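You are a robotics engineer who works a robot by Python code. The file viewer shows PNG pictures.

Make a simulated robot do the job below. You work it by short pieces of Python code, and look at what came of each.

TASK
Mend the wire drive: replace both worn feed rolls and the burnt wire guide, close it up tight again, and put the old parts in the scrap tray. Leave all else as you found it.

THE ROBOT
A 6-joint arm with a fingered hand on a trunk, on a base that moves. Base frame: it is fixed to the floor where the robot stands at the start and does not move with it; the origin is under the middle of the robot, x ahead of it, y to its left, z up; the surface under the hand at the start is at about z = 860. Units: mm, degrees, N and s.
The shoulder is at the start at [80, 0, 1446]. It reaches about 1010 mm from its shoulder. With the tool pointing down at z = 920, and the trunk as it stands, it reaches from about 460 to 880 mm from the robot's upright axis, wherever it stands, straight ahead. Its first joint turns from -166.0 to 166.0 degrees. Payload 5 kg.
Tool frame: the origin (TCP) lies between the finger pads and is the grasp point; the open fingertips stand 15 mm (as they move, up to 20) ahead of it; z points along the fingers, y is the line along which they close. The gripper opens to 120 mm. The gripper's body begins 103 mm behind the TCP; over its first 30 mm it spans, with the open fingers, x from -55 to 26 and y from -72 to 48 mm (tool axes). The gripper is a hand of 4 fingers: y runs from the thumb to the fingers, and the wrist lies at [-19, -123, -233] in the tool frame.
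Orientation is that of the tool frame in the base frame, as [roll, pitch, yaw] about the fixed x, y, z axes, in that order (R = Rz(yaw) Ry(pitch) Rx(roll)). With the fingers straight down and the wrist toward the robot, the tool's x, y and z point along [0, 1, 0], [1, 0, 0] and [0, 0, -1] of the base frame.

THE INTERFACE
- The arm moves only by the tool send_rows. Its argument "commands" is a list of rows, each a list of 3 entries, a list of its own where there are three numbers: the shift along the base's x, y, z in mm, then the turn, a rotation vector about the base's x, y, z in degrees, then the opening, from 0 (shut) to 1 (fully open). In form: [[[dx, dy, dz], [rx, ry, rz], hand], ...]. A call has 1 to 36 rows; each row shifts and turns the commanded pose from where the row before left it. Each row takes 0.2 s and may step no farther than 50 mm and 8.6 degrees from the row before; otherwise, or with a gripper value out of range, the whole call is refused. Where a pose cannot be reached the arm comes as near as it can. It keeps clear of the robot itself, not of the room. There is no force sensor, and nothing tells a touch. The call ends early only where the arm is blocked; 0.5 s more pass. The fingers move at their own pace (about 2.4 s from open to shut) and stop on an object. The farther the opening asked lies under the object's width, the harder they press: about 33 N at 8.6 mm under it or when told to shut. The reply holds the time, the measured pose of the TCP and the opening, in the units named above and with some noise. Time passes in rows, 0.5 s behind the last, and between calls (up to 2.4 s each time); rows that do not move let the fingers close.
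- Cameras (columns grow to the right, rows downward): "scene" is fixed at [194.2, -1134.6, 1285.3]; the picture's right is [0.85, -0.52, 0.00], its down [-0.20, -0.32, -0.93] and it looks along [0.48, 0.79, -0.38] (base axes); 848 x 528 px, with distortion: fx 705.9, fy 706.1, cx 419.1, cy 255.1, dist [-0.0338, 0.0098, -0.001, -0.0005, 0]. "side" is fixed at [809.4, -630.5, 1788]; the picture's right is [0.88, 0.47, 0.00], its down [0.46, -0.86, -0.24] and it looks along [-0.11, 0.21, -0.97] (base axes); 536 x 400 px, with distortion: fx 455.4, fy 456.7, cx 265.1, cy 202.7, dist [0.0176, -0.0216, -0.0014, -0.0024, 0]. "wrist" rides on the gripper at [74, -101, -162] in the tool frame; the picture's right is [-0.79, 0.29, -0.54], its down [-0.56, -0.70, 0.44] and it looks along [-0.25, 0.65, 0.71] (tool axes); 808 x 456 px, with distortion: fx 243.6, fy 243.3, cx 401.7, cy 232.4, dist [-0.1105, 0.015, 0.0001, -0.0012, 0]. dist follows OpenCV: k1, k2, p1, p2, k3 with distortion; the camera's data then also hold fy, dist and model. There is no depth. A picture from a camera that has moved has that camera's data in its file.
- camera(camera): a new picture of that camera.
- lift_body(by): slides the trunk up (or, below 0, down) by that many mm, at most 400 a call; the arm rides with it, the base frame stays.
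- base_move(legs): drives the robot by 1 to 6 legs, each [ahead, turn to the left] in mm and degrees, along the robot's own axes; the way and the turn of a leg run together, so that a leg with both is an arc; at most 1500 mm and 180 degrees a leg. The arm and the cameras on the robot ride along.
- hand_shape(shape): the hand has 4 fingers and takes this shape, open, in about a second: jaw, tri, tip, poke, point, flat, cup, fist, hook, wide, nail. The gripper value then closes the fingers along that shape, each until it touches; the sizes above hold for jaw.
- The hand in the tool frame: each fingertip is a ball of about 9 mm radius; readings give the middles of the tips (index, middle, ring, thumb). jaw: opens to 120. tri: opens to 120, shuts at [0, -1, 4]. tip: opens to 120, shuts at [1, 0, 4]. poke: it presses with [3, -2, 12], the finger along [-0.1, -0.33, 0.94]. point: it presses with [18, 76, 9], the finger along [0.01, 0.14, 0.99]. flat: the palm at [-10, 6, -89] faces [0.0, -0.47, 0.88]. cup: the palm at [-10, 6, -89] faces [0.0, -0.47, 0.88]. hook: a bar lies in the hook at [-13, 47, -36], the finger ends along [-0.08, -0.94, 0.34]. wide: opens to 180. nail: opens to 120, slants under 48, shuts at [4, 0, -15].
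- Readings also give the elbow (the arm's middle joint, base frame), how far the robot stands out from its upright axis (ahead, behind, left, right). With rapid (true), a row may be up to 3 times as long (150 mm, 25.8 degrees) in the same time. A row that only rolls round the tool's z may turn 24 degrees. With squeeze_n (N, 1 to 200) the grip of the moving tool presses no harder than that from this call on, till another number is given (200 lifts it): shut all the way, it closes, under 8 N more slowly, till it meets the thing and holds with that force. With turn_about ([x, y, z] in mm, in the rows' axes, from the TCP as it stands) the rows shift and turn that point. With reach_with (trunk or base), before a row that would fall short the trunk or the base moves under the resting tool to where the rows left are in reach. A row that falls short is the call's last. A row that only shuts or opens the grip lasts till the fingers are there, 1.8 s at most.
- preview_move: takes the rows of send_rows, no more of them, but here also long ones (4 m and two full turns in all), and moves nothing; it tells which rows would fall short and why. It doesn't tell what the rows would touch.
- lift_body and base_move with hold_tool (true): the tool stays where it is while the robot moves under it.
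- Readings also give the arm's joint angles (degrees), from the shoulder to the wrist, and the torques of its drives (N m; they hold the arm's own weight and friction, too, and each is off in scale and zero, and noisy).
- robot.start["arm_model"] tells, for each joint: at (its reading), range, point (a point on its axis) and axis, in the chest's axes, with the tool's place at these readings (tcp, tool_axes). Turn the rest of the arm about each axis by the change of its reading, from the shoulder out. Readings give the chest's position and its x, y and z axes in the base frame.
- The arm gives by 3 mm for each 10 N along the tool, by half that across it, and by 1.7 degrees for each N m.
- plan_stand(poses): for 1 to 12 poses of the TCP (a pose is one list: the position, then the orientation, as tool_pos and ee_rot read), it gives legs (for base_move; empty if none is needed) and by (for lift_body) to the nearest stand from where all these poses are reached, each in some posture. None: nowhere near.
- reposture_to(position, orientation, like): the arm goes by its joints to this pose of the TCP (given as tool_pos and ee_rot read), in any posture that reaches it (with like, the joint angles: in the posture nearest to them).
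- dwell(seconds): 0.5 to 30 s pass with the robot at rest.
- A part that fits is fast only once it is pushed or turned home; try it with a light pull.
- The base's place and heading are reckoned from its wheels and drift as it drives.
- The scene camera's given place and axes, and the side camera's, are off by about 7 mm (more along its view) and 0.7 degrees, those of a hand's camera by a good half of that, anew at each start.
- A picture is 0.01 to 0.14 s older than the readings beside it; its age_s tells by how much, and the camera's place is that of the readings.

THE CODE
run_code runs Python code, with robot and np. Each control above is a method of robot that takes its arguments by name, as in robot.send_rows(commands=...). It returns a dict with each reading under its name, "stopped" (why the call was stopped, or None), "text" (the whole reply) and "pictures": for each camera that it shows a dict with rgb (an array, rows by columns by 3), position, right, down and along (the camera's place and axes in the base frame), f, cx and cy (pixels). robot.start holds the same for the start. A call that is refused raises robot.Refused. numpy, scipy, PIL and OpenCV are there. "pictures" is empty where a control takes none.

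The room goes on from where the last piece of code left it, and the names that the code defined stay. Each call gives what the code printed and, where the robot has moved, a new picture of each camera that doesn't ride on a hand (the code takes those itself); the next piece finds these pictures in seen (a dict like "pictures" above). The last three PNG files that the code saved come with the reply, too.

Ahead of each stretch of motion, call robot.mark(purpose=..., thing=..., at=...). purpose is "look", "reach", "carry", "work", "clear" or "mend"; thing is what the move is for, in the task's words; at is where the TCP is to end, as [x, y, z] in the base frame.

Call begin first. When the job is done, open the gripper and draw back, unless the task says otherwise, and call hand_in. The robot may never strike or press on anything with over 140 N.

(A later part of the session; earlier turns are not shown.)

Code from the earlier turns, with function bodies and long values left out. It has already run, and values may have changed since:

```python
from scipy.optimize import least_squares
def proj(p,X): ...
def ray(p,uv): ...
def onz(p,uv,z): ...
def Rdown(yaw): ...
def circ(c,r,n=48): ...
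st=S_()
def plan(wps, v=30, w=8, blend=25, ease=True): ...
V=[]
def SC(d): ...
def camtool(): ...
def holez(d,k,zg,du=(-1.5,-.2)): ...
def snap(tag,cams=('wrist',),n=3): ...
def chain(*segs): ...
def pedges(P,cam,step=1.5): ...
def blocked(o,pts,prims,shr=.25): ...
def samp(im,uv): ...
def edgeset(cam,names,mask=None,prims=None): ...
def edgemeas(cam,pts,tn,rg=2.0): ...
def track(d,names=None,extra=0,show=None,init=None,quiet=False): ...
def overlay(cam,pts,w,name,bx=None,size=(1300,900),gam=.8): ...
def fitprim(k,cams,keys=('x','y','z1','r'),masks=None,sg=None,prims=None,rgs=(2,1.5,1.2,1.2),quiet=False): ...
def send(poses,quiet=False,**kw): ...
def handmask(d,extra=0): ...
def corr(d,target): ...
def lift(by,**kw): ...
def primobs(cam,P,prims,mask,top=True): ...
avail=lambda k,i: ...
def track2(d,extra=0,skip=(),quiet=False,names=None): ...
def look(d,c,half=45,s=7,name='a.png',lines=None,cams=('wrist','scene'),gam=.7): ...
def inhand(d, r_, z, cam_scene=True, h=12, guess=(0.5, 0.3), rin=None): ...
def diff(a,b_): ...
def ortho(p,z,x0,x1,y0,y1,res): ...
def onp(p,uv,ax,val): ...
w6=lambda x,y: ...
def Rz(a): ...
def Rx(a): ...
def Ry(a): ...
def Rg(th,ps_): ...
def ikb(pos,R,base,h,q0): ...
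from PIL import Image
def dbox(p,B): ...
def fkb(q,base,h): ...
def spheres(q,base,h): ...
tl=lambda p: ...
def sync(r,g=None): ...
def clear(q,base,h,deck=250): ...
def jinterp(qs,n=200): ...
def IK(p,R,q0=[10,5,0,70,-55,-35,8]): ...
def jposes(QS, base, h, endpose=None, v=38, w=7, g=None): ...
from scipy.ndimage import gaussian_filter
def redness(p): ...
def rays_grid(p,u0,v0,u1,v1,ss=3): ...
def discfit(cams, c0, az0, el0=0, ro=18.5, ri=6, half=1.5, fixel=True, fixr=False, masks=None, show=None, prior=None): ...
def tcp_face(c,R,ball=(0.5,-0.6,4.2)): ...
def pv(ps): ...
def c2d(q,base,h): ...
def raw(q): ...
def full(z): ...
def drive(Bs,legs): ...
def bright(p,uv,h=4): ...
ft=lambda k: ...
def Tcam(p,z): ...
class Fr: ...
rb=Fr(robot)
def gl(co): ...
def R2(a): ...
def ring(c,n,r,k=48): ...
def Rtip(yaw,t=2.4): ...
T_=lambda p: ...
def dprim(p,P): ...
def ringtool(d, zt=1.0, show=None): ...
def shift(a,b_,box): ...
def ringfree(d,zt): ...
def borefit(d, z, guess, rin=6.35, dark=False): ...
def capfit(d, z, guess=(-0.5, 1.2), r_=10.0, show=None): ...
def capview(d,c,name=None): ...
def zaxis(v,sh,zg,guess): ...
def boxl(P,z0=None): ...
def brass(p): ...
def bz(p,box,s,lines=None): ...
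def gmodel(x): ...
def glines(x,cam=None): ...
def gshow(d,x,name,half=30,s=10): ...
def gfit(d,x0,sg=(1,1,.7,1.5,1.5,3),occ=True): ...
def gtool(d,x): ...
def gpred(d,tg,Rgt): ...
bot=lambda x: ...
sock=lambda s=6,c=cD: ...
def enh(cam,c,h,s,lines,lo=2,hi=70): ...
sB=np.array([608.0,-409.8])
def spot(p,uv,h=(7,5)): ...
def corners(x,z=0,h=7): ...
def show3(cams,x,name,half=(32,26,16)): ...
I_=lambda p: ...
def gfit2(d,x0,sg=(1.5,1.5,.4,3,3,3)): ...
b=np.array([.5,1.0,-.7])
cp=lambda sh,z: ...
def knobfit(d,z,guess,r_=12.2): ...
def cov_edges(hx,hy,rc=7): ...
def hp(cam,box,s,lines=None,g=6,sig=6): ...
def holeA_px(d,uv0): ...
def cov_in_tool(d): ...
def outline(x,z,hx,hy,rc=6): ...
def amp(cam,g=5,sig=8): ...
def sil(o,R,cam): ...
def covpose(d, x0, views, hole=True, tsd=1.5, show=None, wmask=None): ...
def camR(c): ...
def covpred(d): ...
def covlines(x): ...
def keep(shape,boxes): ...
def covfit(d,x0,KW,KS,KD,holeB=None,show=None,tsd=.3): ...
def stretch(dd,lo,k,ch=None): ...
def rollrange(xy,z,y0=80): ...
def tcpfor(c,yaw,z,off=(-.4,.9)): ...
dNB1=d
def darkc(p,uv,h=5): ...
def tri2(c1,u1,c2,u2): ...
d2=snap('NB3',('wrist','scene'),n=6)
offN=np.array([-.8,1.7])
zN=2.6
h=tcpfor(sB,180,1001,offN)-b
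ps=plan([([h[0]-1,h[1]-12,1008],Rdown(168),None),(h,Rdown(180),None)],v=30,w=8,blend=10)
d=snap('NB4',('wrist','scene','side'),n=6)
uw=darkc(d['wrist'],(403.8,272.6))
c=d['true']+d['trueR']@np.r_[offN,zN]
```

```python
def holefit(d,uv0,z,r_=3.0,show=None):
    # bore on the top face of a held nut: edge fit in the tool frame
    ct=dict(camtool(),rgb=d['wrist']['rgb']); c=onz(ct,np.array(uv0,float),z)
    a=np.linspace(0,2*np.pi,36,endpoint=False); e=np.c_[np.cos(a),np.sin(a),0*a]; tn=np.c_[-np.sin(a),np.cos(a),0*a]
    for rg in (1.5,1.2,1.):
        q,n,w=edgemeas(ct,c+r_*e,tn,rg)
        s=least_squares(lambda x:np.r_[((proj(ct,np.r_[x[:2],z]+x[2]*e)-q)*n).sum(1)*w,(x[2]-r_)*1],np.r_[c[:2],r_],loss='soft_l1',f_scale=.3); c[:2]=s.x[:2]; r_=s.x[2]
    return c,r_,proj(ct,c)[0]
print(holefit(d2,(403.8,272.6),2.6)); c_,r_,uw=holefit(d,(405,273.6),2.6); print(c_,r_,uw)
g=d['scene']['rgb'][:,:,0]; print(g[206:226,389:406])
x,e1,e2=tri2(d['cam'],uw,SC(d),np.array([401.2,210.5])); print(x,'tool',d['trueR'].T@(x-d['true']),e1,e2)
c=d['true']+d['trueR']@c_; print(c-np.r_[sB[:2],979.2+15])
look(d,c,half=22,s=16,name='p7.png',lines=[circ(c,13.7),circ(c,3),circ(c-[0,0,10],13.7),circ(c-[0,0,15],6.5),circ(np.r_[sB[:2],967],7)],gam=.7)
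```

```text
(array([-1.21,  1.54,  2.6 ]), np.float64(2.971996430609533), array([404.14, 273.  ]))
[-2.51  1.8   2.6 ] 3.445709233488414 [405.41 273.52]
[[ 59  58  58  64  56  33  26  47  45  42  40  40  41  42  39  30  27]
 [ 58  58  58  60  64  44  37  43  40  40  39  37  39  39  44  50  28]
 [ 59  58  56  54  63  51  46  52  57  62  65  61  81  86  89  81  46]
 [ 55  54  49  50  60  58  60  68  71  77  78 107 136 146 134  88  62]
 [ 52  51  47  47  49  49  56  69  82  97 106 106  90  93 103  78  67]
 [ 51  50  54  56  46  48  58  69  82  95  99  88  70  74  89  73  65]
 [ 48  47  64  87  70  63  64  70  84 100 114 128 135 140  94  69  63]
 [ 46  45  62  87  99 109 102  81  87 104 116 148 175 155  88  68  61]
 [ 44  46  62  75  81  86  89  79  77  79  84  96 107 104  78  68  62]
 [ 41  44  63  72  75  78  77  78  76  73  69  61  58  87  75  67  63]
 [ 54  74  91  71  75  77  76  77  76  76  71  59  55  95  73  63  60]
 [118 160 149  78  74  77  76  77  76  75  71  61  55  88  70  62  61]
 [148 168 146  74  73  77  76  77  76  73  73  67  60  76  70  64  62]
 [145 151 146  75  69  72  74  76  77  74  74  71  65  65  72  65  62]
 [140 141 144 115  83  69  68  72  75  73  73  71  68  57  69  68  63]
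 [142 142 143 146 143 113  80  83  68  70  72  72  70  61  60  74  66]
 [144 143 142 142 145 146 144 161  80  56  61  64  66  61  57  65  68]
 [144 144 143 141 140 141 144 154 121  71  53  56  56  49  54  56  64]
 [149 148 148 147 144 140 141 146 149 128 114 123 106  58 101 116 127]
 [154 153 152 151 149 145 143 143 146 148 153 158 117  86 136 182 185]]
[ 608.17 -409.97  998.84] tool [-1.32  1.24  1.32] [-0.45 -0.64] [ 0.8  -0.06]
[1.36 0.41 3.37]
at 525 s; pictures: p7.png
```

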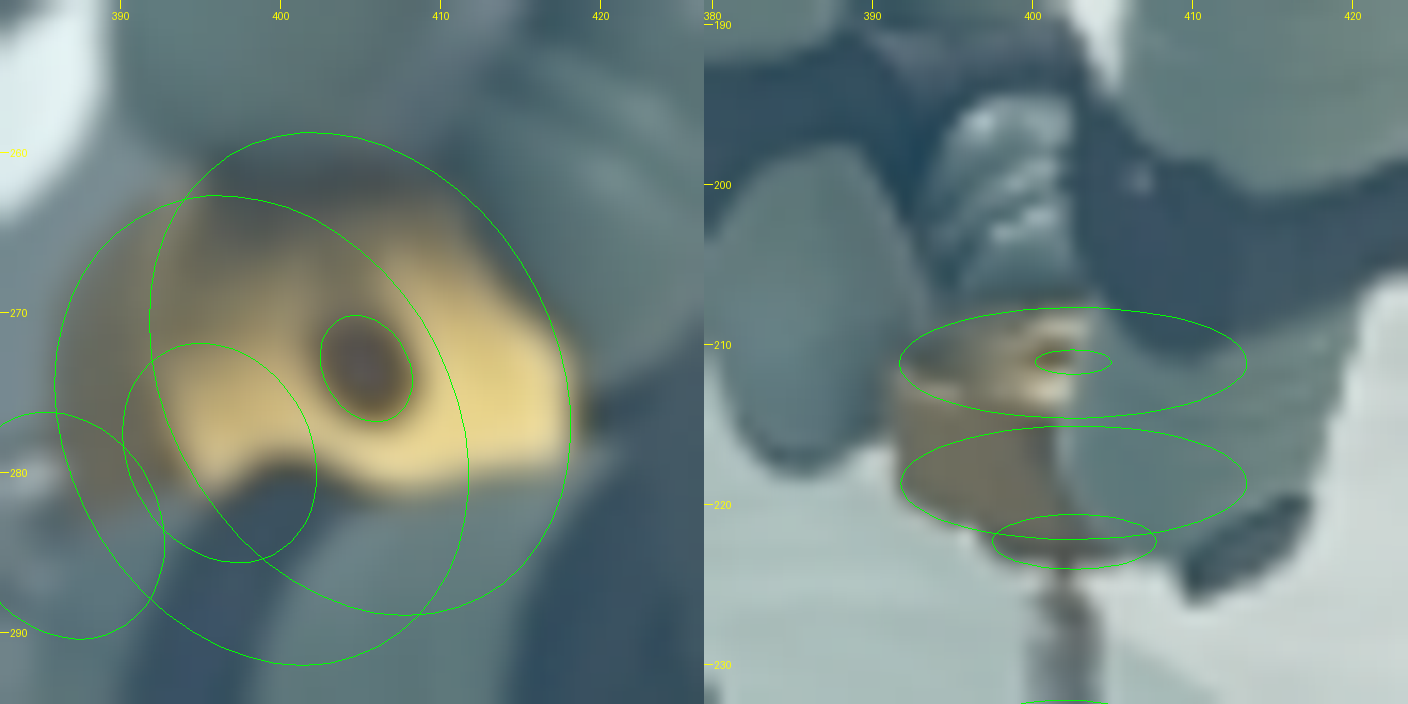

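```python
offN=np.array([-2.2,1.7]); zN=2.3
p=st.p+[-.8,-.2,0]
send([(p+[0,0,z],st.R,st.g) for z in (-1,-2.6,-4,-5.4,-6.8,-8.)])
d=snap('NB5',('wrist','scene','side'),n=6); track2(d,10); print(st.last['fingertips'])
c_,r_,uw=holefit(d,(405,273.6),zN); print(c_,r_,uw)
c=d['true']+d['trueR']@c_; print(c,c-np.r_[sB[:2],979.2+15])
look(d,c,half=22,s=16,name='p7.png',lines=[circ(c,13.7),circ(c,3),circ(c-[0,0,10],13.7),circ(c-[0,0,15],6.5),circ(np.r_[sB[:2],967],7)],gam=.7)
```

```text
t 526.9 pos [603.95, -413.22, 992.9] err [-1.95 -0.52 -0.8 ] rot [179.9, -0.2, -179.98] rerr [0.1  0.2  0.02] w 19.0 chest 1520.3
NB5 true [ 605.64 -411.69  992.22] true-cmd [-0.26  1.01 -1.48] tilt [0.1  0.13 0.09] n 14 rms 0.3 sd [0.14 0.34 0.44]
[[11.1, 16.6, 4.5], [-12.1, 18.6, 4.9], [-33.1, -5.4, -78.7], [-1.0, -20.2, 2.7]]
[-2.45  1.41  2.3 ] 3.457280330893854 [405.42 273.74]
[ 608.08 -410.27  989.91] [ 0.08 -0.47 -4.29]
at 527 s; pictures: scene, side, p7.png
```

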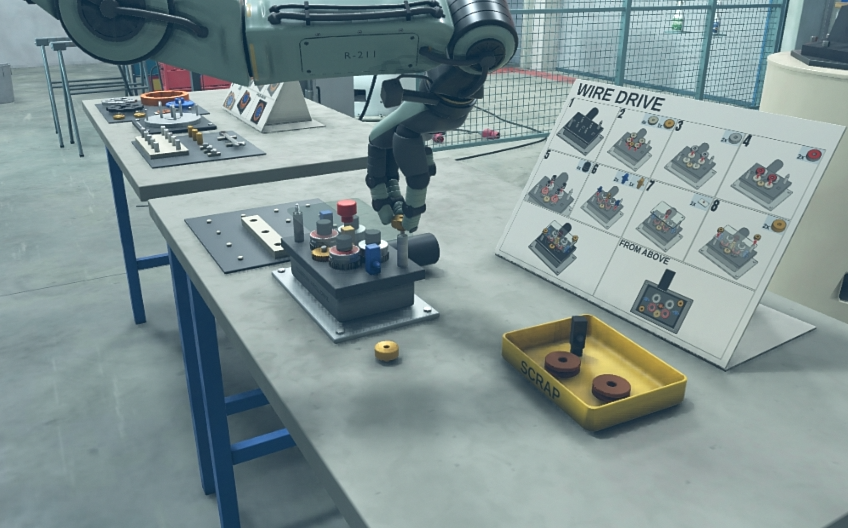

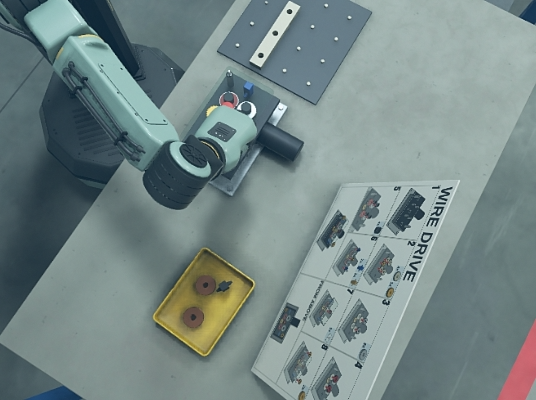

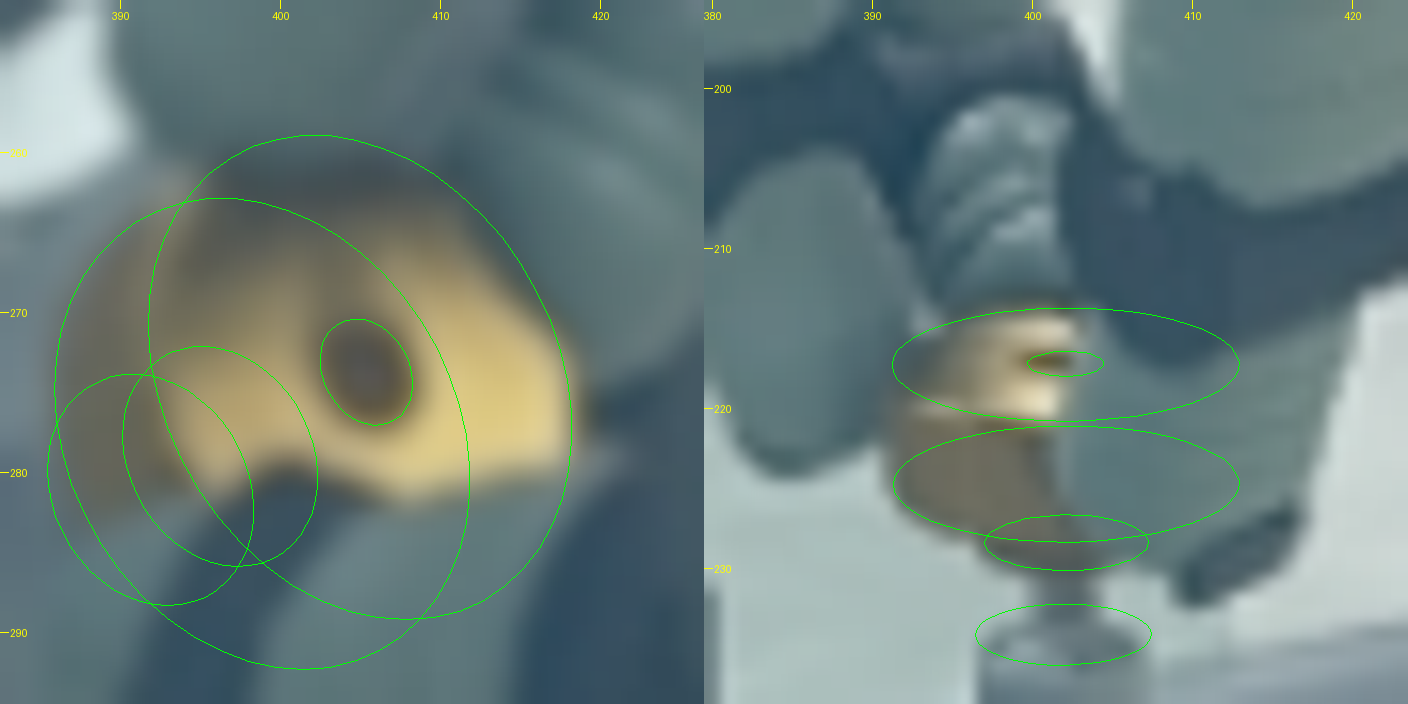

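```python
def rollax(ax,y0,y1,z0,z1,g,off=(0,0),off1=None,step=21):
    n=int(np.ceil(abs(y1-y0)/step))+1; wt=np.ones(n); wt[0]=wt[-1]=.5
    u=np.cumsum(wt)/wt.sum(); off=np.array(off,float); off1=off if off1 is None else np.array(off1,float)
    return [(tcpfor(ax,y0+(y1-y0)*x,z0+(z1-z0)*x,off+(off1-off)*x),Rdown(y0+(y1-y0)*x),g) for x in u]
axB=np.array([607.9,-410.7]); offN=np.array([-2.3,1.5])
rb.mark(purpose='work',thing='cover nut',at=[608.,-410.,988.])
ps=[(tcpfor(axB,180,992.3,offN),Rdown(180),st.g)]+rollax(axB,180,-35,992.3,991.2,st.g,offN)
print(pv(ps)[:150])
try: send(ps)
except robot.Refused as e: print(e)
d=snap('NB6',('wrist','scene','side'),n=6); track2(d,10); print(st.last['fingertips'],st.last['joint angles'],st.last['joint torques'])
c_,r_,uw=holefit(d,(405,273.6),zN); print(c_,r_,uw)
c=d['true']+d['trueR']@c_; print(c,c-np.r_[sB[:2],979.2+15])
look(d,c,half=22,s=16,name='p7.png',lines=[circ(c,13.7),circ(c,3),circ(c-[0,0,10],13.7),circ(c-[0,0,15],6.5),circ(np.r_[sB[:2],967],7)],gam=.7)
```

```text
every row is in reach
fingertips at the last pose, as now bent (base frame): [[616.0, -417.0, 987.0], [596.0, -405.0, 986.0], [591.0, -374.0, 1069.0],
t 530.5 pos [609.58, -411.53, 992.4] err [-1.06 -0.74  1.2 ] rot [-179.9, -0.2, -34.88] rerr [-0.03 -0.22  0.12] w 19.6 chest 1520.5
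NB6 true [ 609.9  -410.63  991.42] true-cmd [-0.75  0.16  0.22] tilt [-0.12 -0.23  0.11] n 6 rms 0.25 sd [0.39 0.18 0.48]
[[10.9, 15.9, 3.8], [-12.0, 18.2, 4.6], [-33.1, -5.4, -78.7], [-0.1, -19.0, 2.9]] [-43.4, 40.8, 0.0, 53.4, -33.0, -112.8, 115.6] [2.91, 29.59, -3.41, 8.33, -0.61, -0.69, -0.03]
[-2.44  0.62  2.3 ] 2.9127132809261282 [405.16 274.49]
[ 607.55 -409.74  989.1 ] [-0.45  0.06 -5.1 ]
at 531 s; pictures: scene, side, p7.png
```

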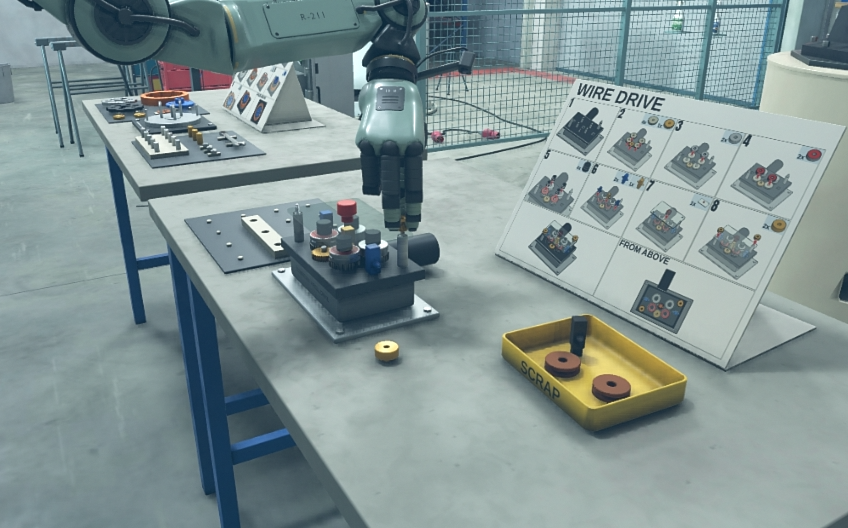

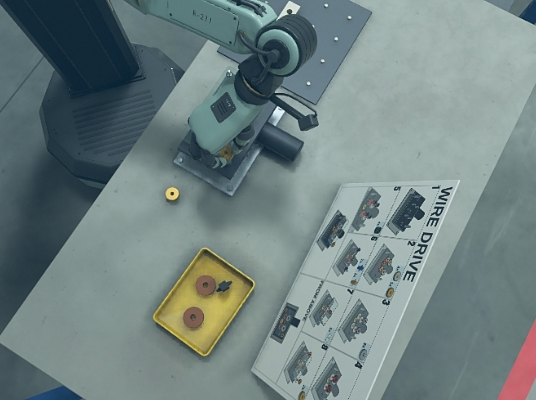

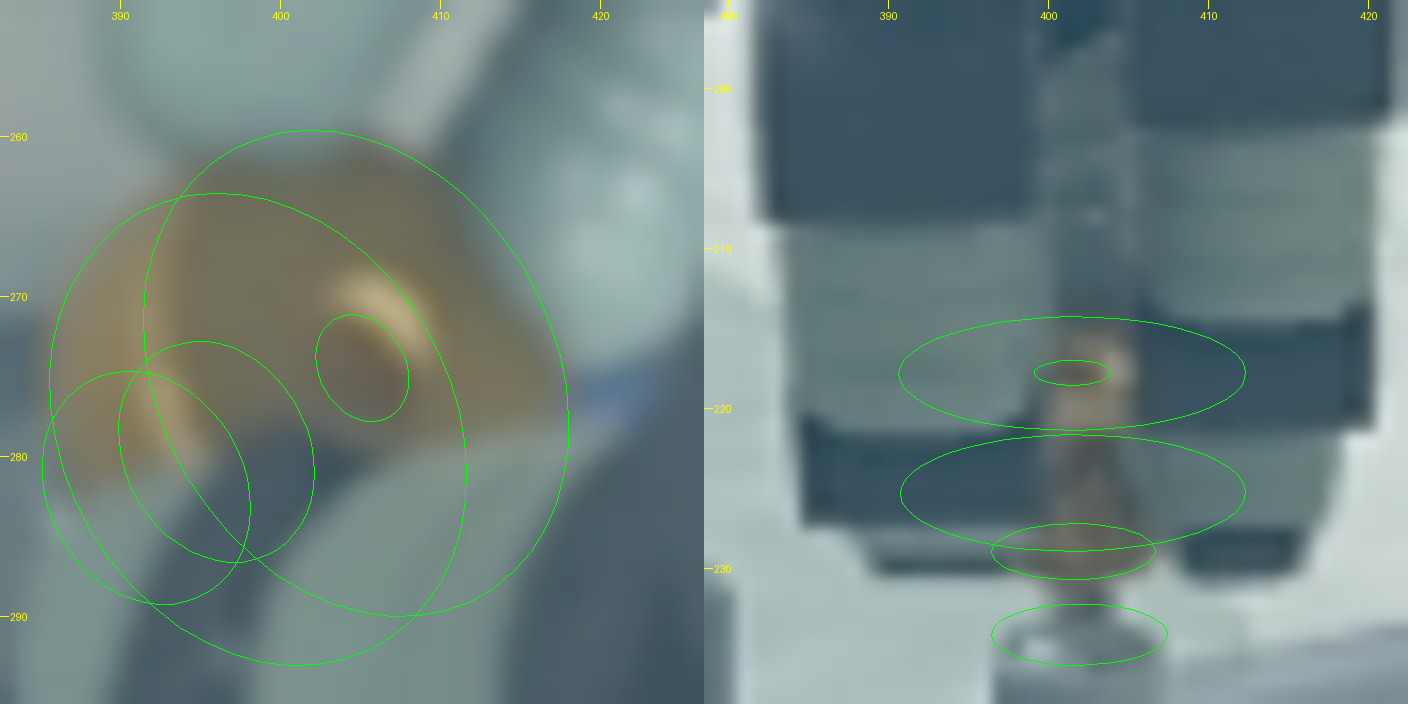

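```python
offT=np.array([-.5,.7])
def back(ax,yfrom,yto,z,gopen=.32,offfrom=None):
    ps=[(st.p,st.R,gopen)]+rollax(ax,yfrom,yto,st.p[2],z,gopen,offT if offfrom is None else offfrom,offT,step=23)
    return send(ps,quiet=True)
def turn(ax,y0,y1,z1,sq=20,g=.04,step=21,quiet=False):
    ps=[(st.p,st.R,g)]+rollax(ax,y0,y1,st.p[2],z1,g,offT,step=step)
    return send(ps,quiet=quiet,squeeze_n=sq)
back(axB,-35,182,991.6,offfrom=offN)
d=snap('NB7',('wrist','scene'),n=6); track2(d,10)
print(holez(d,'nutB',989.5))
c=np.r_[sB[:2],989.5]
look(d,c,half=22,s=16,name='p7.png',lines=[circ(c,13.7),circ(c,3),circ(c-[0,0,10],13.7),circ(c-[0,0,15],6.5)],gam=.7)
```

```text
NB7 true [ 607.09 -410.27  989.78] true-cmd [-0.34  1.14 -1.82] tilt [0.17 0.01 0.1 ] n 15 rms 0.32 sd [0.13 0.38 0.49]
989.1894468007833
at 535 s; pictures: scene, side, p7.png
```

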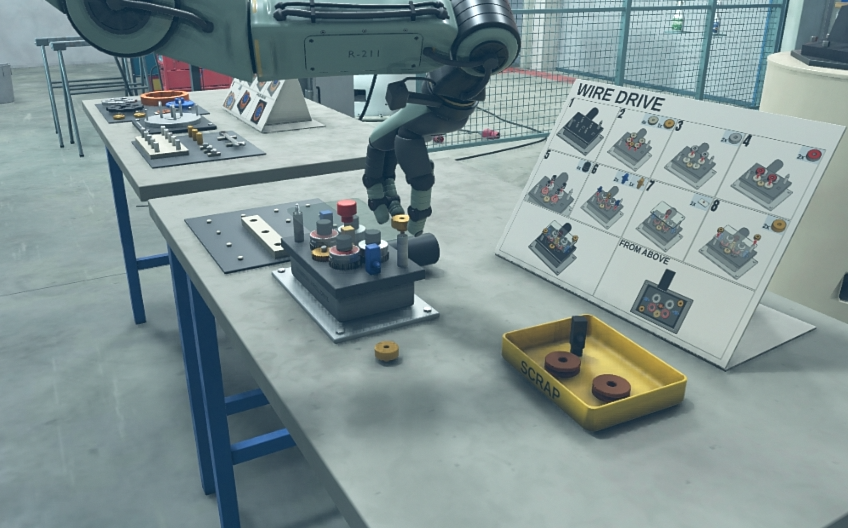

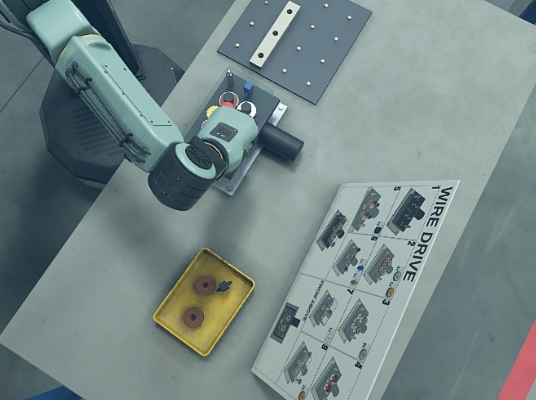

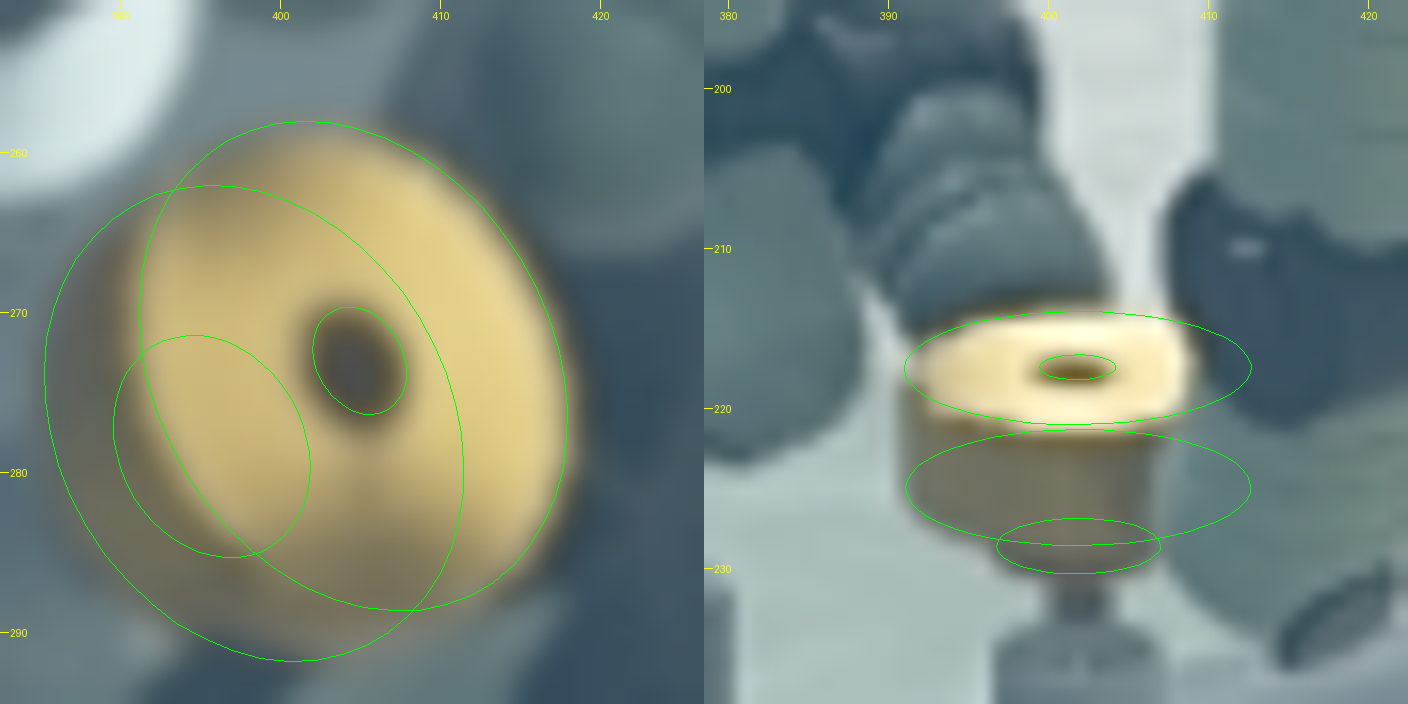

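```python
zt=989.2
for i in range(2):
    r=turn(axB,182,-33,zt+.9); print(r['fingertips'],r['joint torques'])
    zt-=.6
    back(axB,-33,182,zt+2.4)
    d=snap('NB8%d'%i,('scene',),n=6); z=holez(d,'nutB',zt); print('top',z,'expected',zt)
    if abs(z-zt)>.5: break
```

```text
t 539.5 pos [607.0, -410.68, 989.8] err [-1.7  -0.29 -0.3 ] rot [179.8, -0.1, -33.28] rerr [-0.22  0.03 -0.28] w 20.7 chest 1521.5
[[11.0, 16.8, 3.8], [-12.3, 18.1, 3.9], [-34.6, -4.9, -77.8], [-0.3, -19.6, 2.6]] [3.31, 30.81, -2.87, 9.22, -0.96, -1.22, 0.01]
top 988.8942346762536 expected 988.6
t 547.9 pos [606.99, -411.18, 990.1] err [-1.71 -0.79  0.6 ] rot [180.0, -0.2, -33.28] rerr [-0.11 -0.17 -0.28] w 16.6 chest 1521.5
[[12.6, 16.2, 4.3], [-12.1, 15.9, 4.2], [-33.1, -5.2, -78.1], [-0.4, -18.7, 2.9]] [3.62, 30.34, -2.79, 8.66, -0.59, -0.69, -0.02]
top 988.0512136240479 expected 988.0
at 552 s; pictures: scene, side
```

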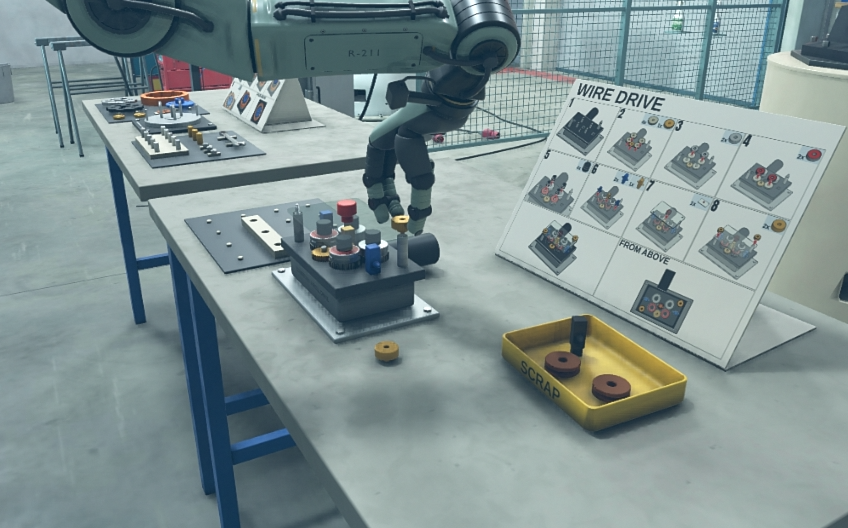

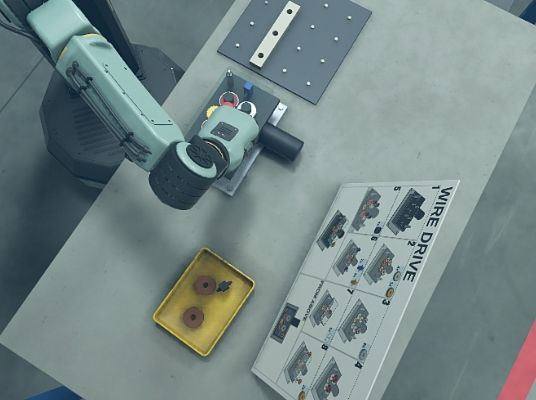

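```python
st_p=st.p.copy()
def turn(ax,y0,y1,z1,sq=20,g=.04,step=21,quiet=False,z0=None):
    p=st.p.copy()
    if z0 is not None: p[2]=z0
    ps=[(p,st.R,g)]+rollax(ax,y0,y1,p[2],z1,g,offT,step=step)
    return send(ps,quiet=quiet,squeeze_n=sq)
for i in range(2):
    r=turn(axB,182,-33,zt+.1,z0=zt+1.9); print(r['fingertips'],r['joint torques'])
    zt-=.6
    back(axB,-33,182,zt+1.9)
    d=snap('NB9%d'%i,('scene',),n=6); z=holez(d,'nutB',zt); print('top',z,'expected',zt)
    if abs(z-zt)>.5: break
d=snap('NB10',('wrist','scene'),n=6); track2(d,10)
c=np.r_[sB[:2],z]
look(d,c,half=22,s=16,name='p7.png',lines=[circ(c,13.7),circ(c,3),circ(c-[0,0,10],13.7),circ(c-[0,0,15],6.5)],gam=.7)
```

```text
t 556.8 pos [606.7, -410.47, 988.7] err [-2.   -0.08  0.6 ] rot [179.9, -0.1, -33.08] rerr [-0.14 -0.03 -0.08] w 20.3 chest 1520.8
[[11.7, 16.8, 3.8], [-12.9, 15.8, 3.5], [-33.2, -5.9, -77.3], [-0.5, -19.5, 3.6]] [2.43, 28.35, -2.89, 7.64, -0.16, -0.72, -0.08]
top 987.7422347586904 expected 987.4
t 565.1 pos [607.72, -409.39, 987.9] err [-0.98  1.    0.4 ] rot [-179.8, -0.3, -33.18] rerr [ 0.   -0.36 -0.18] w 17.1 chest 1522.1
[[10.5, 17.5, 4.2], [-10.6, 17.7, 5.4], [-33.1, -5.3, -77.5], [0.5, -19.7, 2.8]] [3.46, 30.14, -2.97, 8.21, -0.36, -0.06, 0.06]
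top 986.873514833833 expected 986.8
NB10 true [ 607.46 -409.67  986.44] true-cmd [ 0.03  1.75 -2.26] tilt [0.   0.1  0.06] n 13 rms 0.21 sd [0.13 0.36 0.45]
at 570 s; pictures: scene, side, p7.png
```

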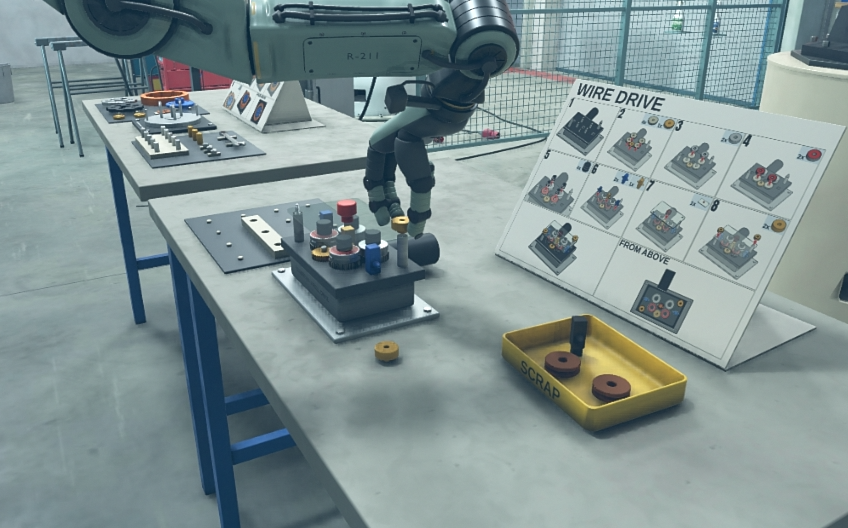

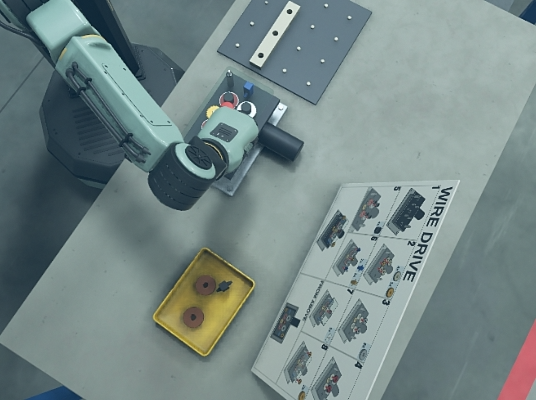

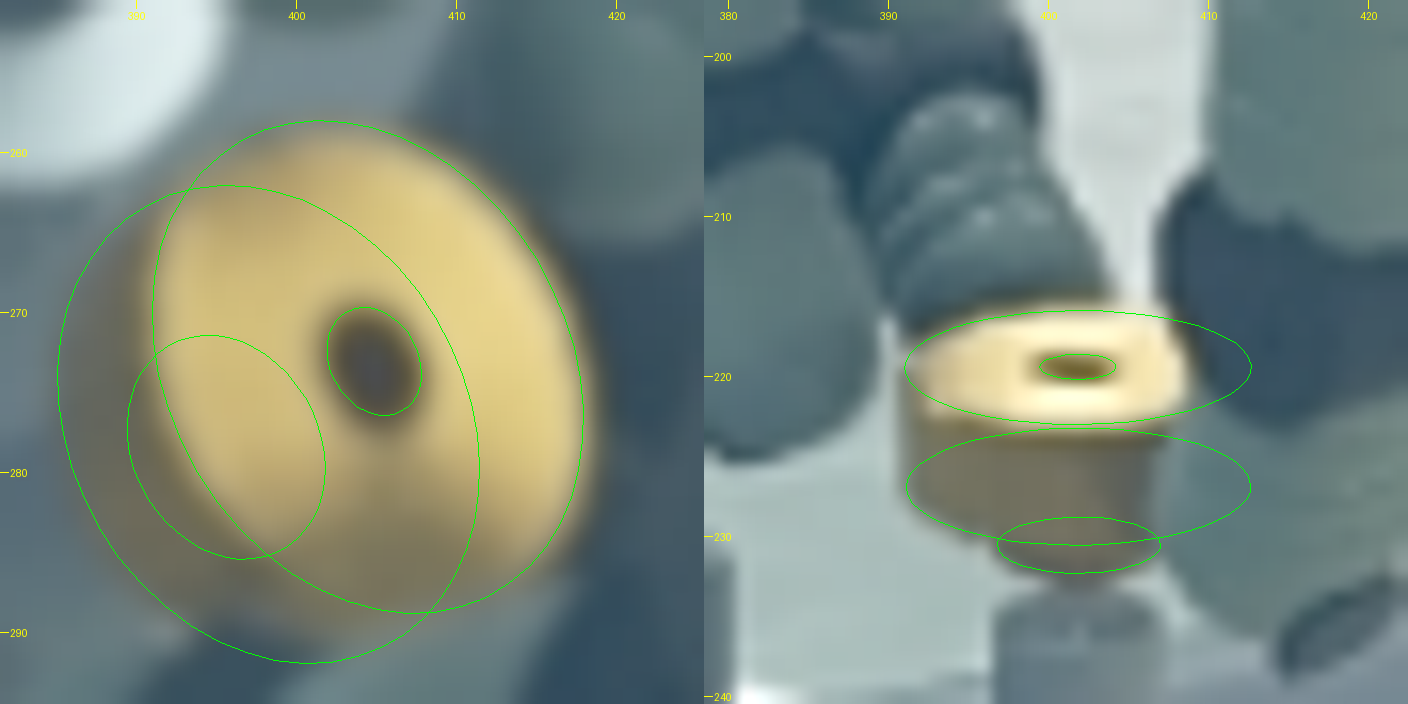

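```python
for v in V[:22]:
    if 'scene' in v:
        try: print(v['tag'],round(v['r']['clock']) if v['r'] else None,round(holez(v,'nutB',986.3),2),round(holez(v,'nutA',986.3,du=(-1.8,-.8)),2))
        except Exception as e: print(v['tag'],e)
s0={'scene':robot.start['pictures']['scene']}
try: print(holez(s0,'nutB',986.3),holez(s0,'nutA',986.3,du=(-1.8,-.8)))
except Exception as e: print(e)
```

```text
v1 28 985.79 985.79
v2 30 985.83 985.79
v3 32 985.82 985.79
B0 33 984.78 985.8
B1 35 986.14 985.7
B2 37 986.09 985.8
B3 38 986.81 985.8
B4 47 987.04 985.79
Bs 55 987.8 985.8
Bs 64 988.23 985.79
Bs 73 988.95 985.8
Bs 81 989.39 985.8
Bs 90 985.63 985.8
Blift 91 989.89 985.8
Bpark 95 987.54 985.79
Bdown 97 987.25 985.8
A0 101 989.49 988.25
As 106 989.19 986.56
As 114 989.79 987.26
As 122 989.34 987.52
As 130 989.27 987.88
As 138 989.15 988.57
985.7866554740963 985.7900817763635
at 570 s; pictures: none, as the robot has not moved
```

```python
r=turn(axB,182,-33,987.0,z0=988.7); print(r['fingertips'],r['joint torques'])
back(axB,-33,182,988.5)
d=snap('NB11',('scene',),n=6); print('top',holez(d,'nutB',986.2))
```

```text
t 573.5 pos [607.3, -410.28, 987.5] err [-1.4   0.11  0.5 ] rot [179.9, -0.1, -33.28] rerr [-0.14 -0.03 -0.28] w 16.3 chest 1522.1
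[[12.0, 16.8, 4.3], [-11.7, 16.7, 4.0], [-32.8, -5.4, -76.5], [-0.5, -17.0, 3.1]] [4.66, 30.75, -3.05, 8.55, -0.73, -0.42, 0.1]
top 986.6072227702878
at 578 s; pictures: scene, side
```

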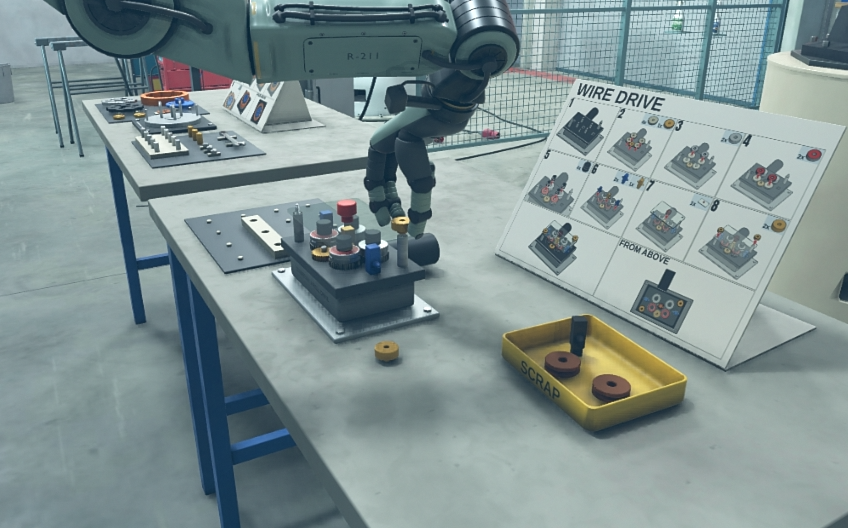

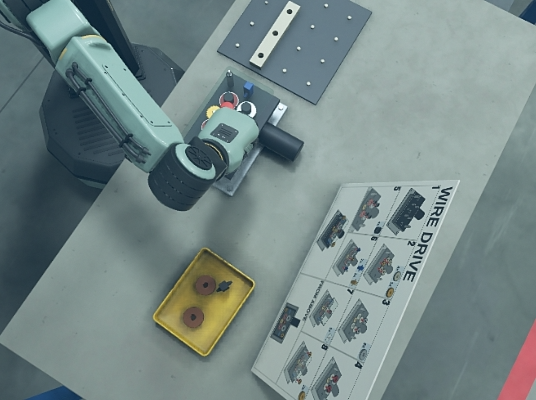

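```python
r=turn(axB,182,-33,986.8,sq=200,g=0.,step=17); print(r['fingertips'],r['joint torques'])
tq=[]
d=snap('NB12',('wrist','scene','side'),n=4); track2(d,10)
c=np.r_[sB[:2],985.9]
look(d,c,half=22,s=16,name='p7.png',lines=[circ(c,13.7),circ(c,3),circ(c-[0,0,10],13.7),circ(c-[0,0,15],6.5)],gam=.7)
```

```text
t 582.3 pos [607.61, -409.99, 985.1] err [-1.09  0.4  -1.7 ] rot [-179.9, -0.2, -33.28] rerr [-0.03 -0.22 -0.28] w 17.0 chest 1521.3
[[11.4, 18.1, 3.8], [-12.4, 16.9, 4.1], [-32.9, -4.6, -78.0], [-2.7, -18.1, 2.9]] [4.2, 28.62, -2.91, 7.78, -1.12, -0.84, 0.08]
NB12 true [ 609.04 -409.55  984.89] true-cmd [ 0.34  0.84 -1.91] tilt [ 0.01 -0.23 -0.24] n 5 rms 0.31 sd [0.45 0.19 0.56]
at 582 s; pictures: scene, side, p7.png
```

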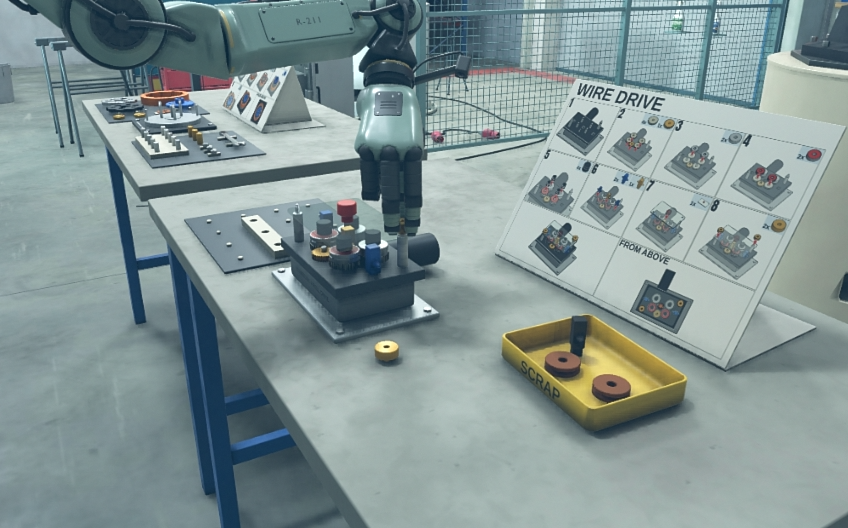

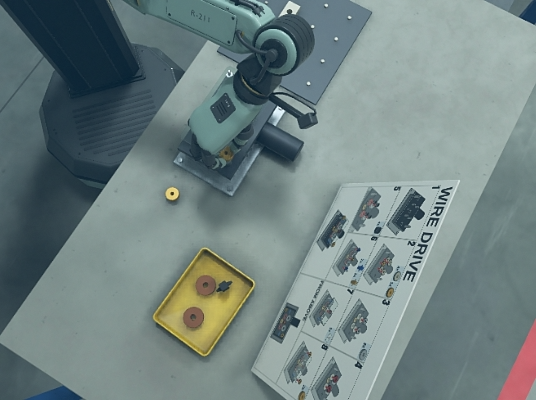

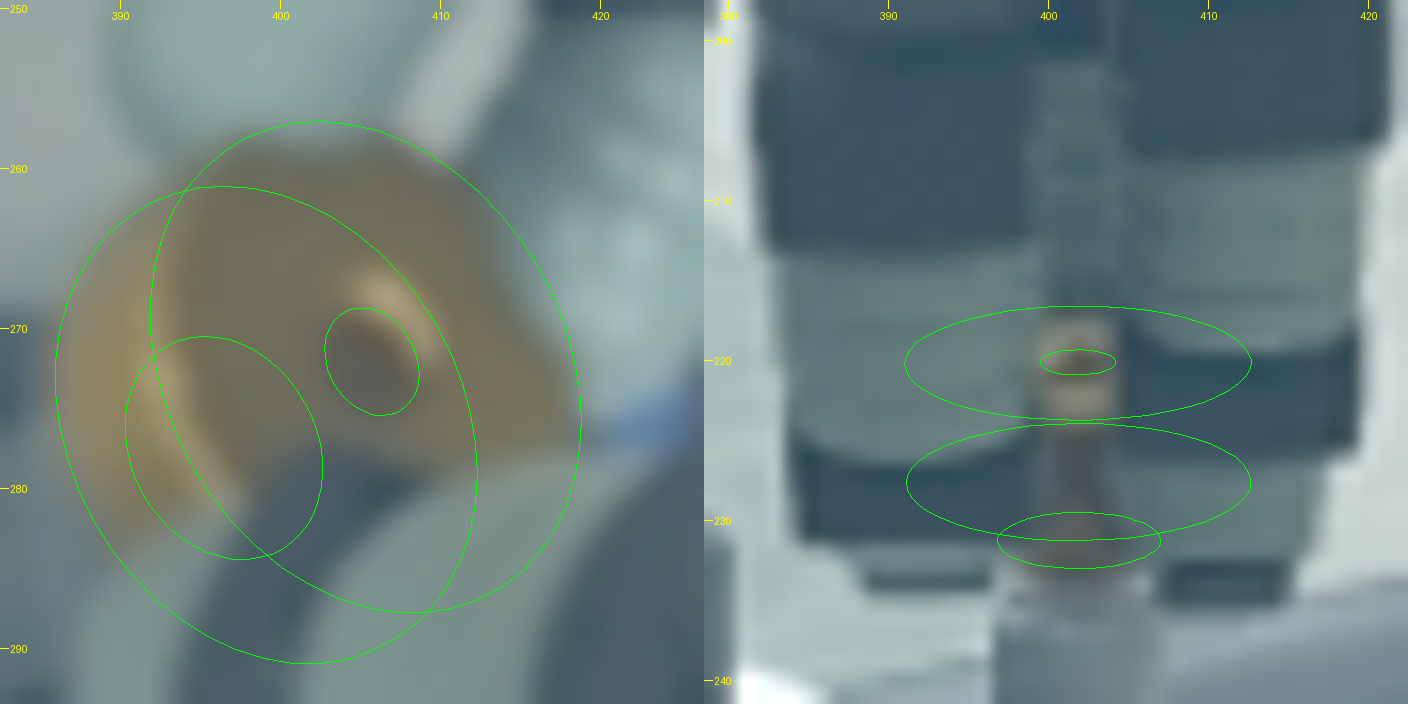

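```python
back(axB,-33,182,988.4)
d=snap('NB13',('scene','wrist'),n=8); track2(d,10); print('top',holez(d,'nutB',986.0)); dNB13=d
print(st.last['joint torques'])
c=np.r_[sB[:2],985.9]
a1=look(d,c,half=22,s=16,name=None,cams=('scene',),gam=.7); a0=look(V[0],c,half=22,s=16,name=None,cams=('scene',),gam=.7)
Image.fromarray(np.hstack([a0,a1])).save('p7.png')
```

```text
NB13 true [ 608.38 -410.95  986.38] true-cmd [ 0.96  0.47 -2.02] tilt [ 0.14 -0.32  0.07] n 15 rms 0.28 sd [0.13 0.35 0.43]
top 985.7127168416769
[3.0, 32.59, -2.86, 8.77, 1.5, -0.96, 0.05]
at 587 s; pictures: scene, side, p7.png
```

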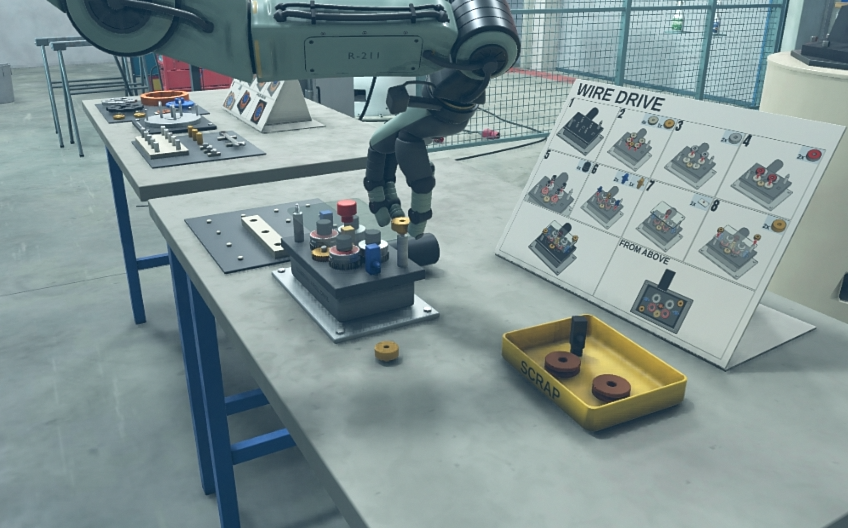

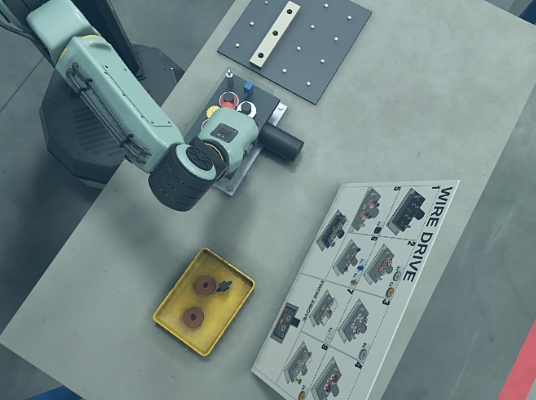

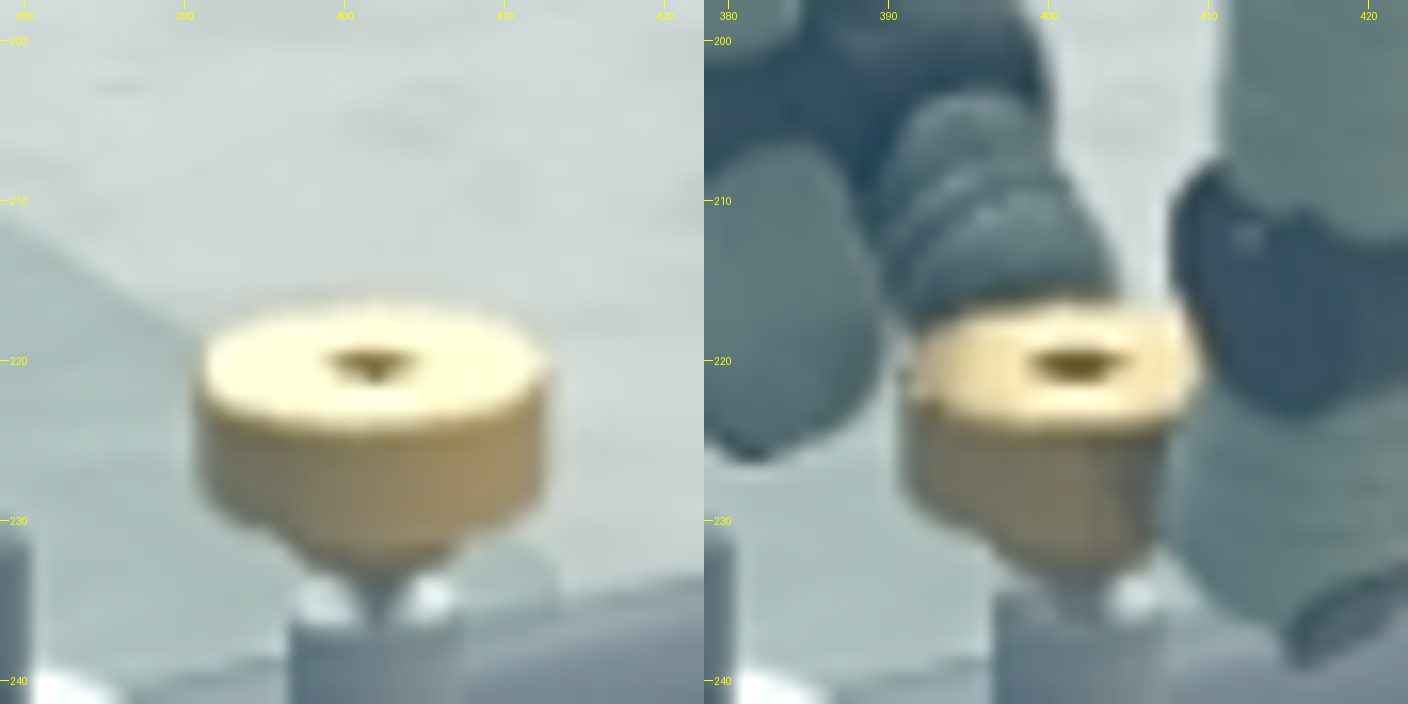

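```python
send([(st.p,st.R,0.)],squeeze_n=200,quiet=True)
def tq(n=6):
    T=[];F=[]
    for i in range(n):
        r=rb.camera(camera='side'); 
        if 'joint torques' in r: T.append(r['joint torques']); F.append(r['fingertips'])
    return (np.mean(T,0),np.mean(F,0)[[0,1,3]].round(1).tolist()) if T else None
print(st.last['joint torques'],st.last['fingertips'],tq())
r=send(rollax(axB,182,85,988.4,987.6,0.,offT,step=14)); print(r['fingertips'],r['joint torques'],r['joint angles']); print(tq())
d=snap('NB14',('scene','wrist'),n=6); track2(d,10)
look(d,c,half=22,s=16,name='p7.png',gam=.7)
```

```text
[3.79, 32.52, -2.76, 8.62, 1.79, -1.06, -0.03] [[12.4, 17.7, 4.5], [-11.2, 16.8, 4.0], [-33.2, -8.3, -65.9], [-0.1, -22.0, 3.5]] None
t 590.3 pos [605.1, -410.54, 986.2] err [-2.15 -0.4  -1.4 ] rot [180.0, -0.3, 85.12] rerr [ 0.3  -0.03  0.12] w 15.2 chest 1523.0
[[12.1, 14.6, 4.6], [-12.9, 15.7, 3.4], [-32.9, -5.4, -78.6], [-5.3, -17.7, 1.5]] [3.65, 26.18, -3.11, 11.6, 0.71, 1.79, 0.16] [-28.3, 15.0, 0.0, 95.1, 7.5, -73.9, -11.3]
None
NB14 true [ 606.86 -408.1   985.86] true-cmd [-0.39  2.04 -1.74] tilt [ 0.33 -0.04  0.16] n 15 rms 0.24 sd [0.11 0.08 0.24]
at 590 s; pictures: scene, side, p7.png
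```

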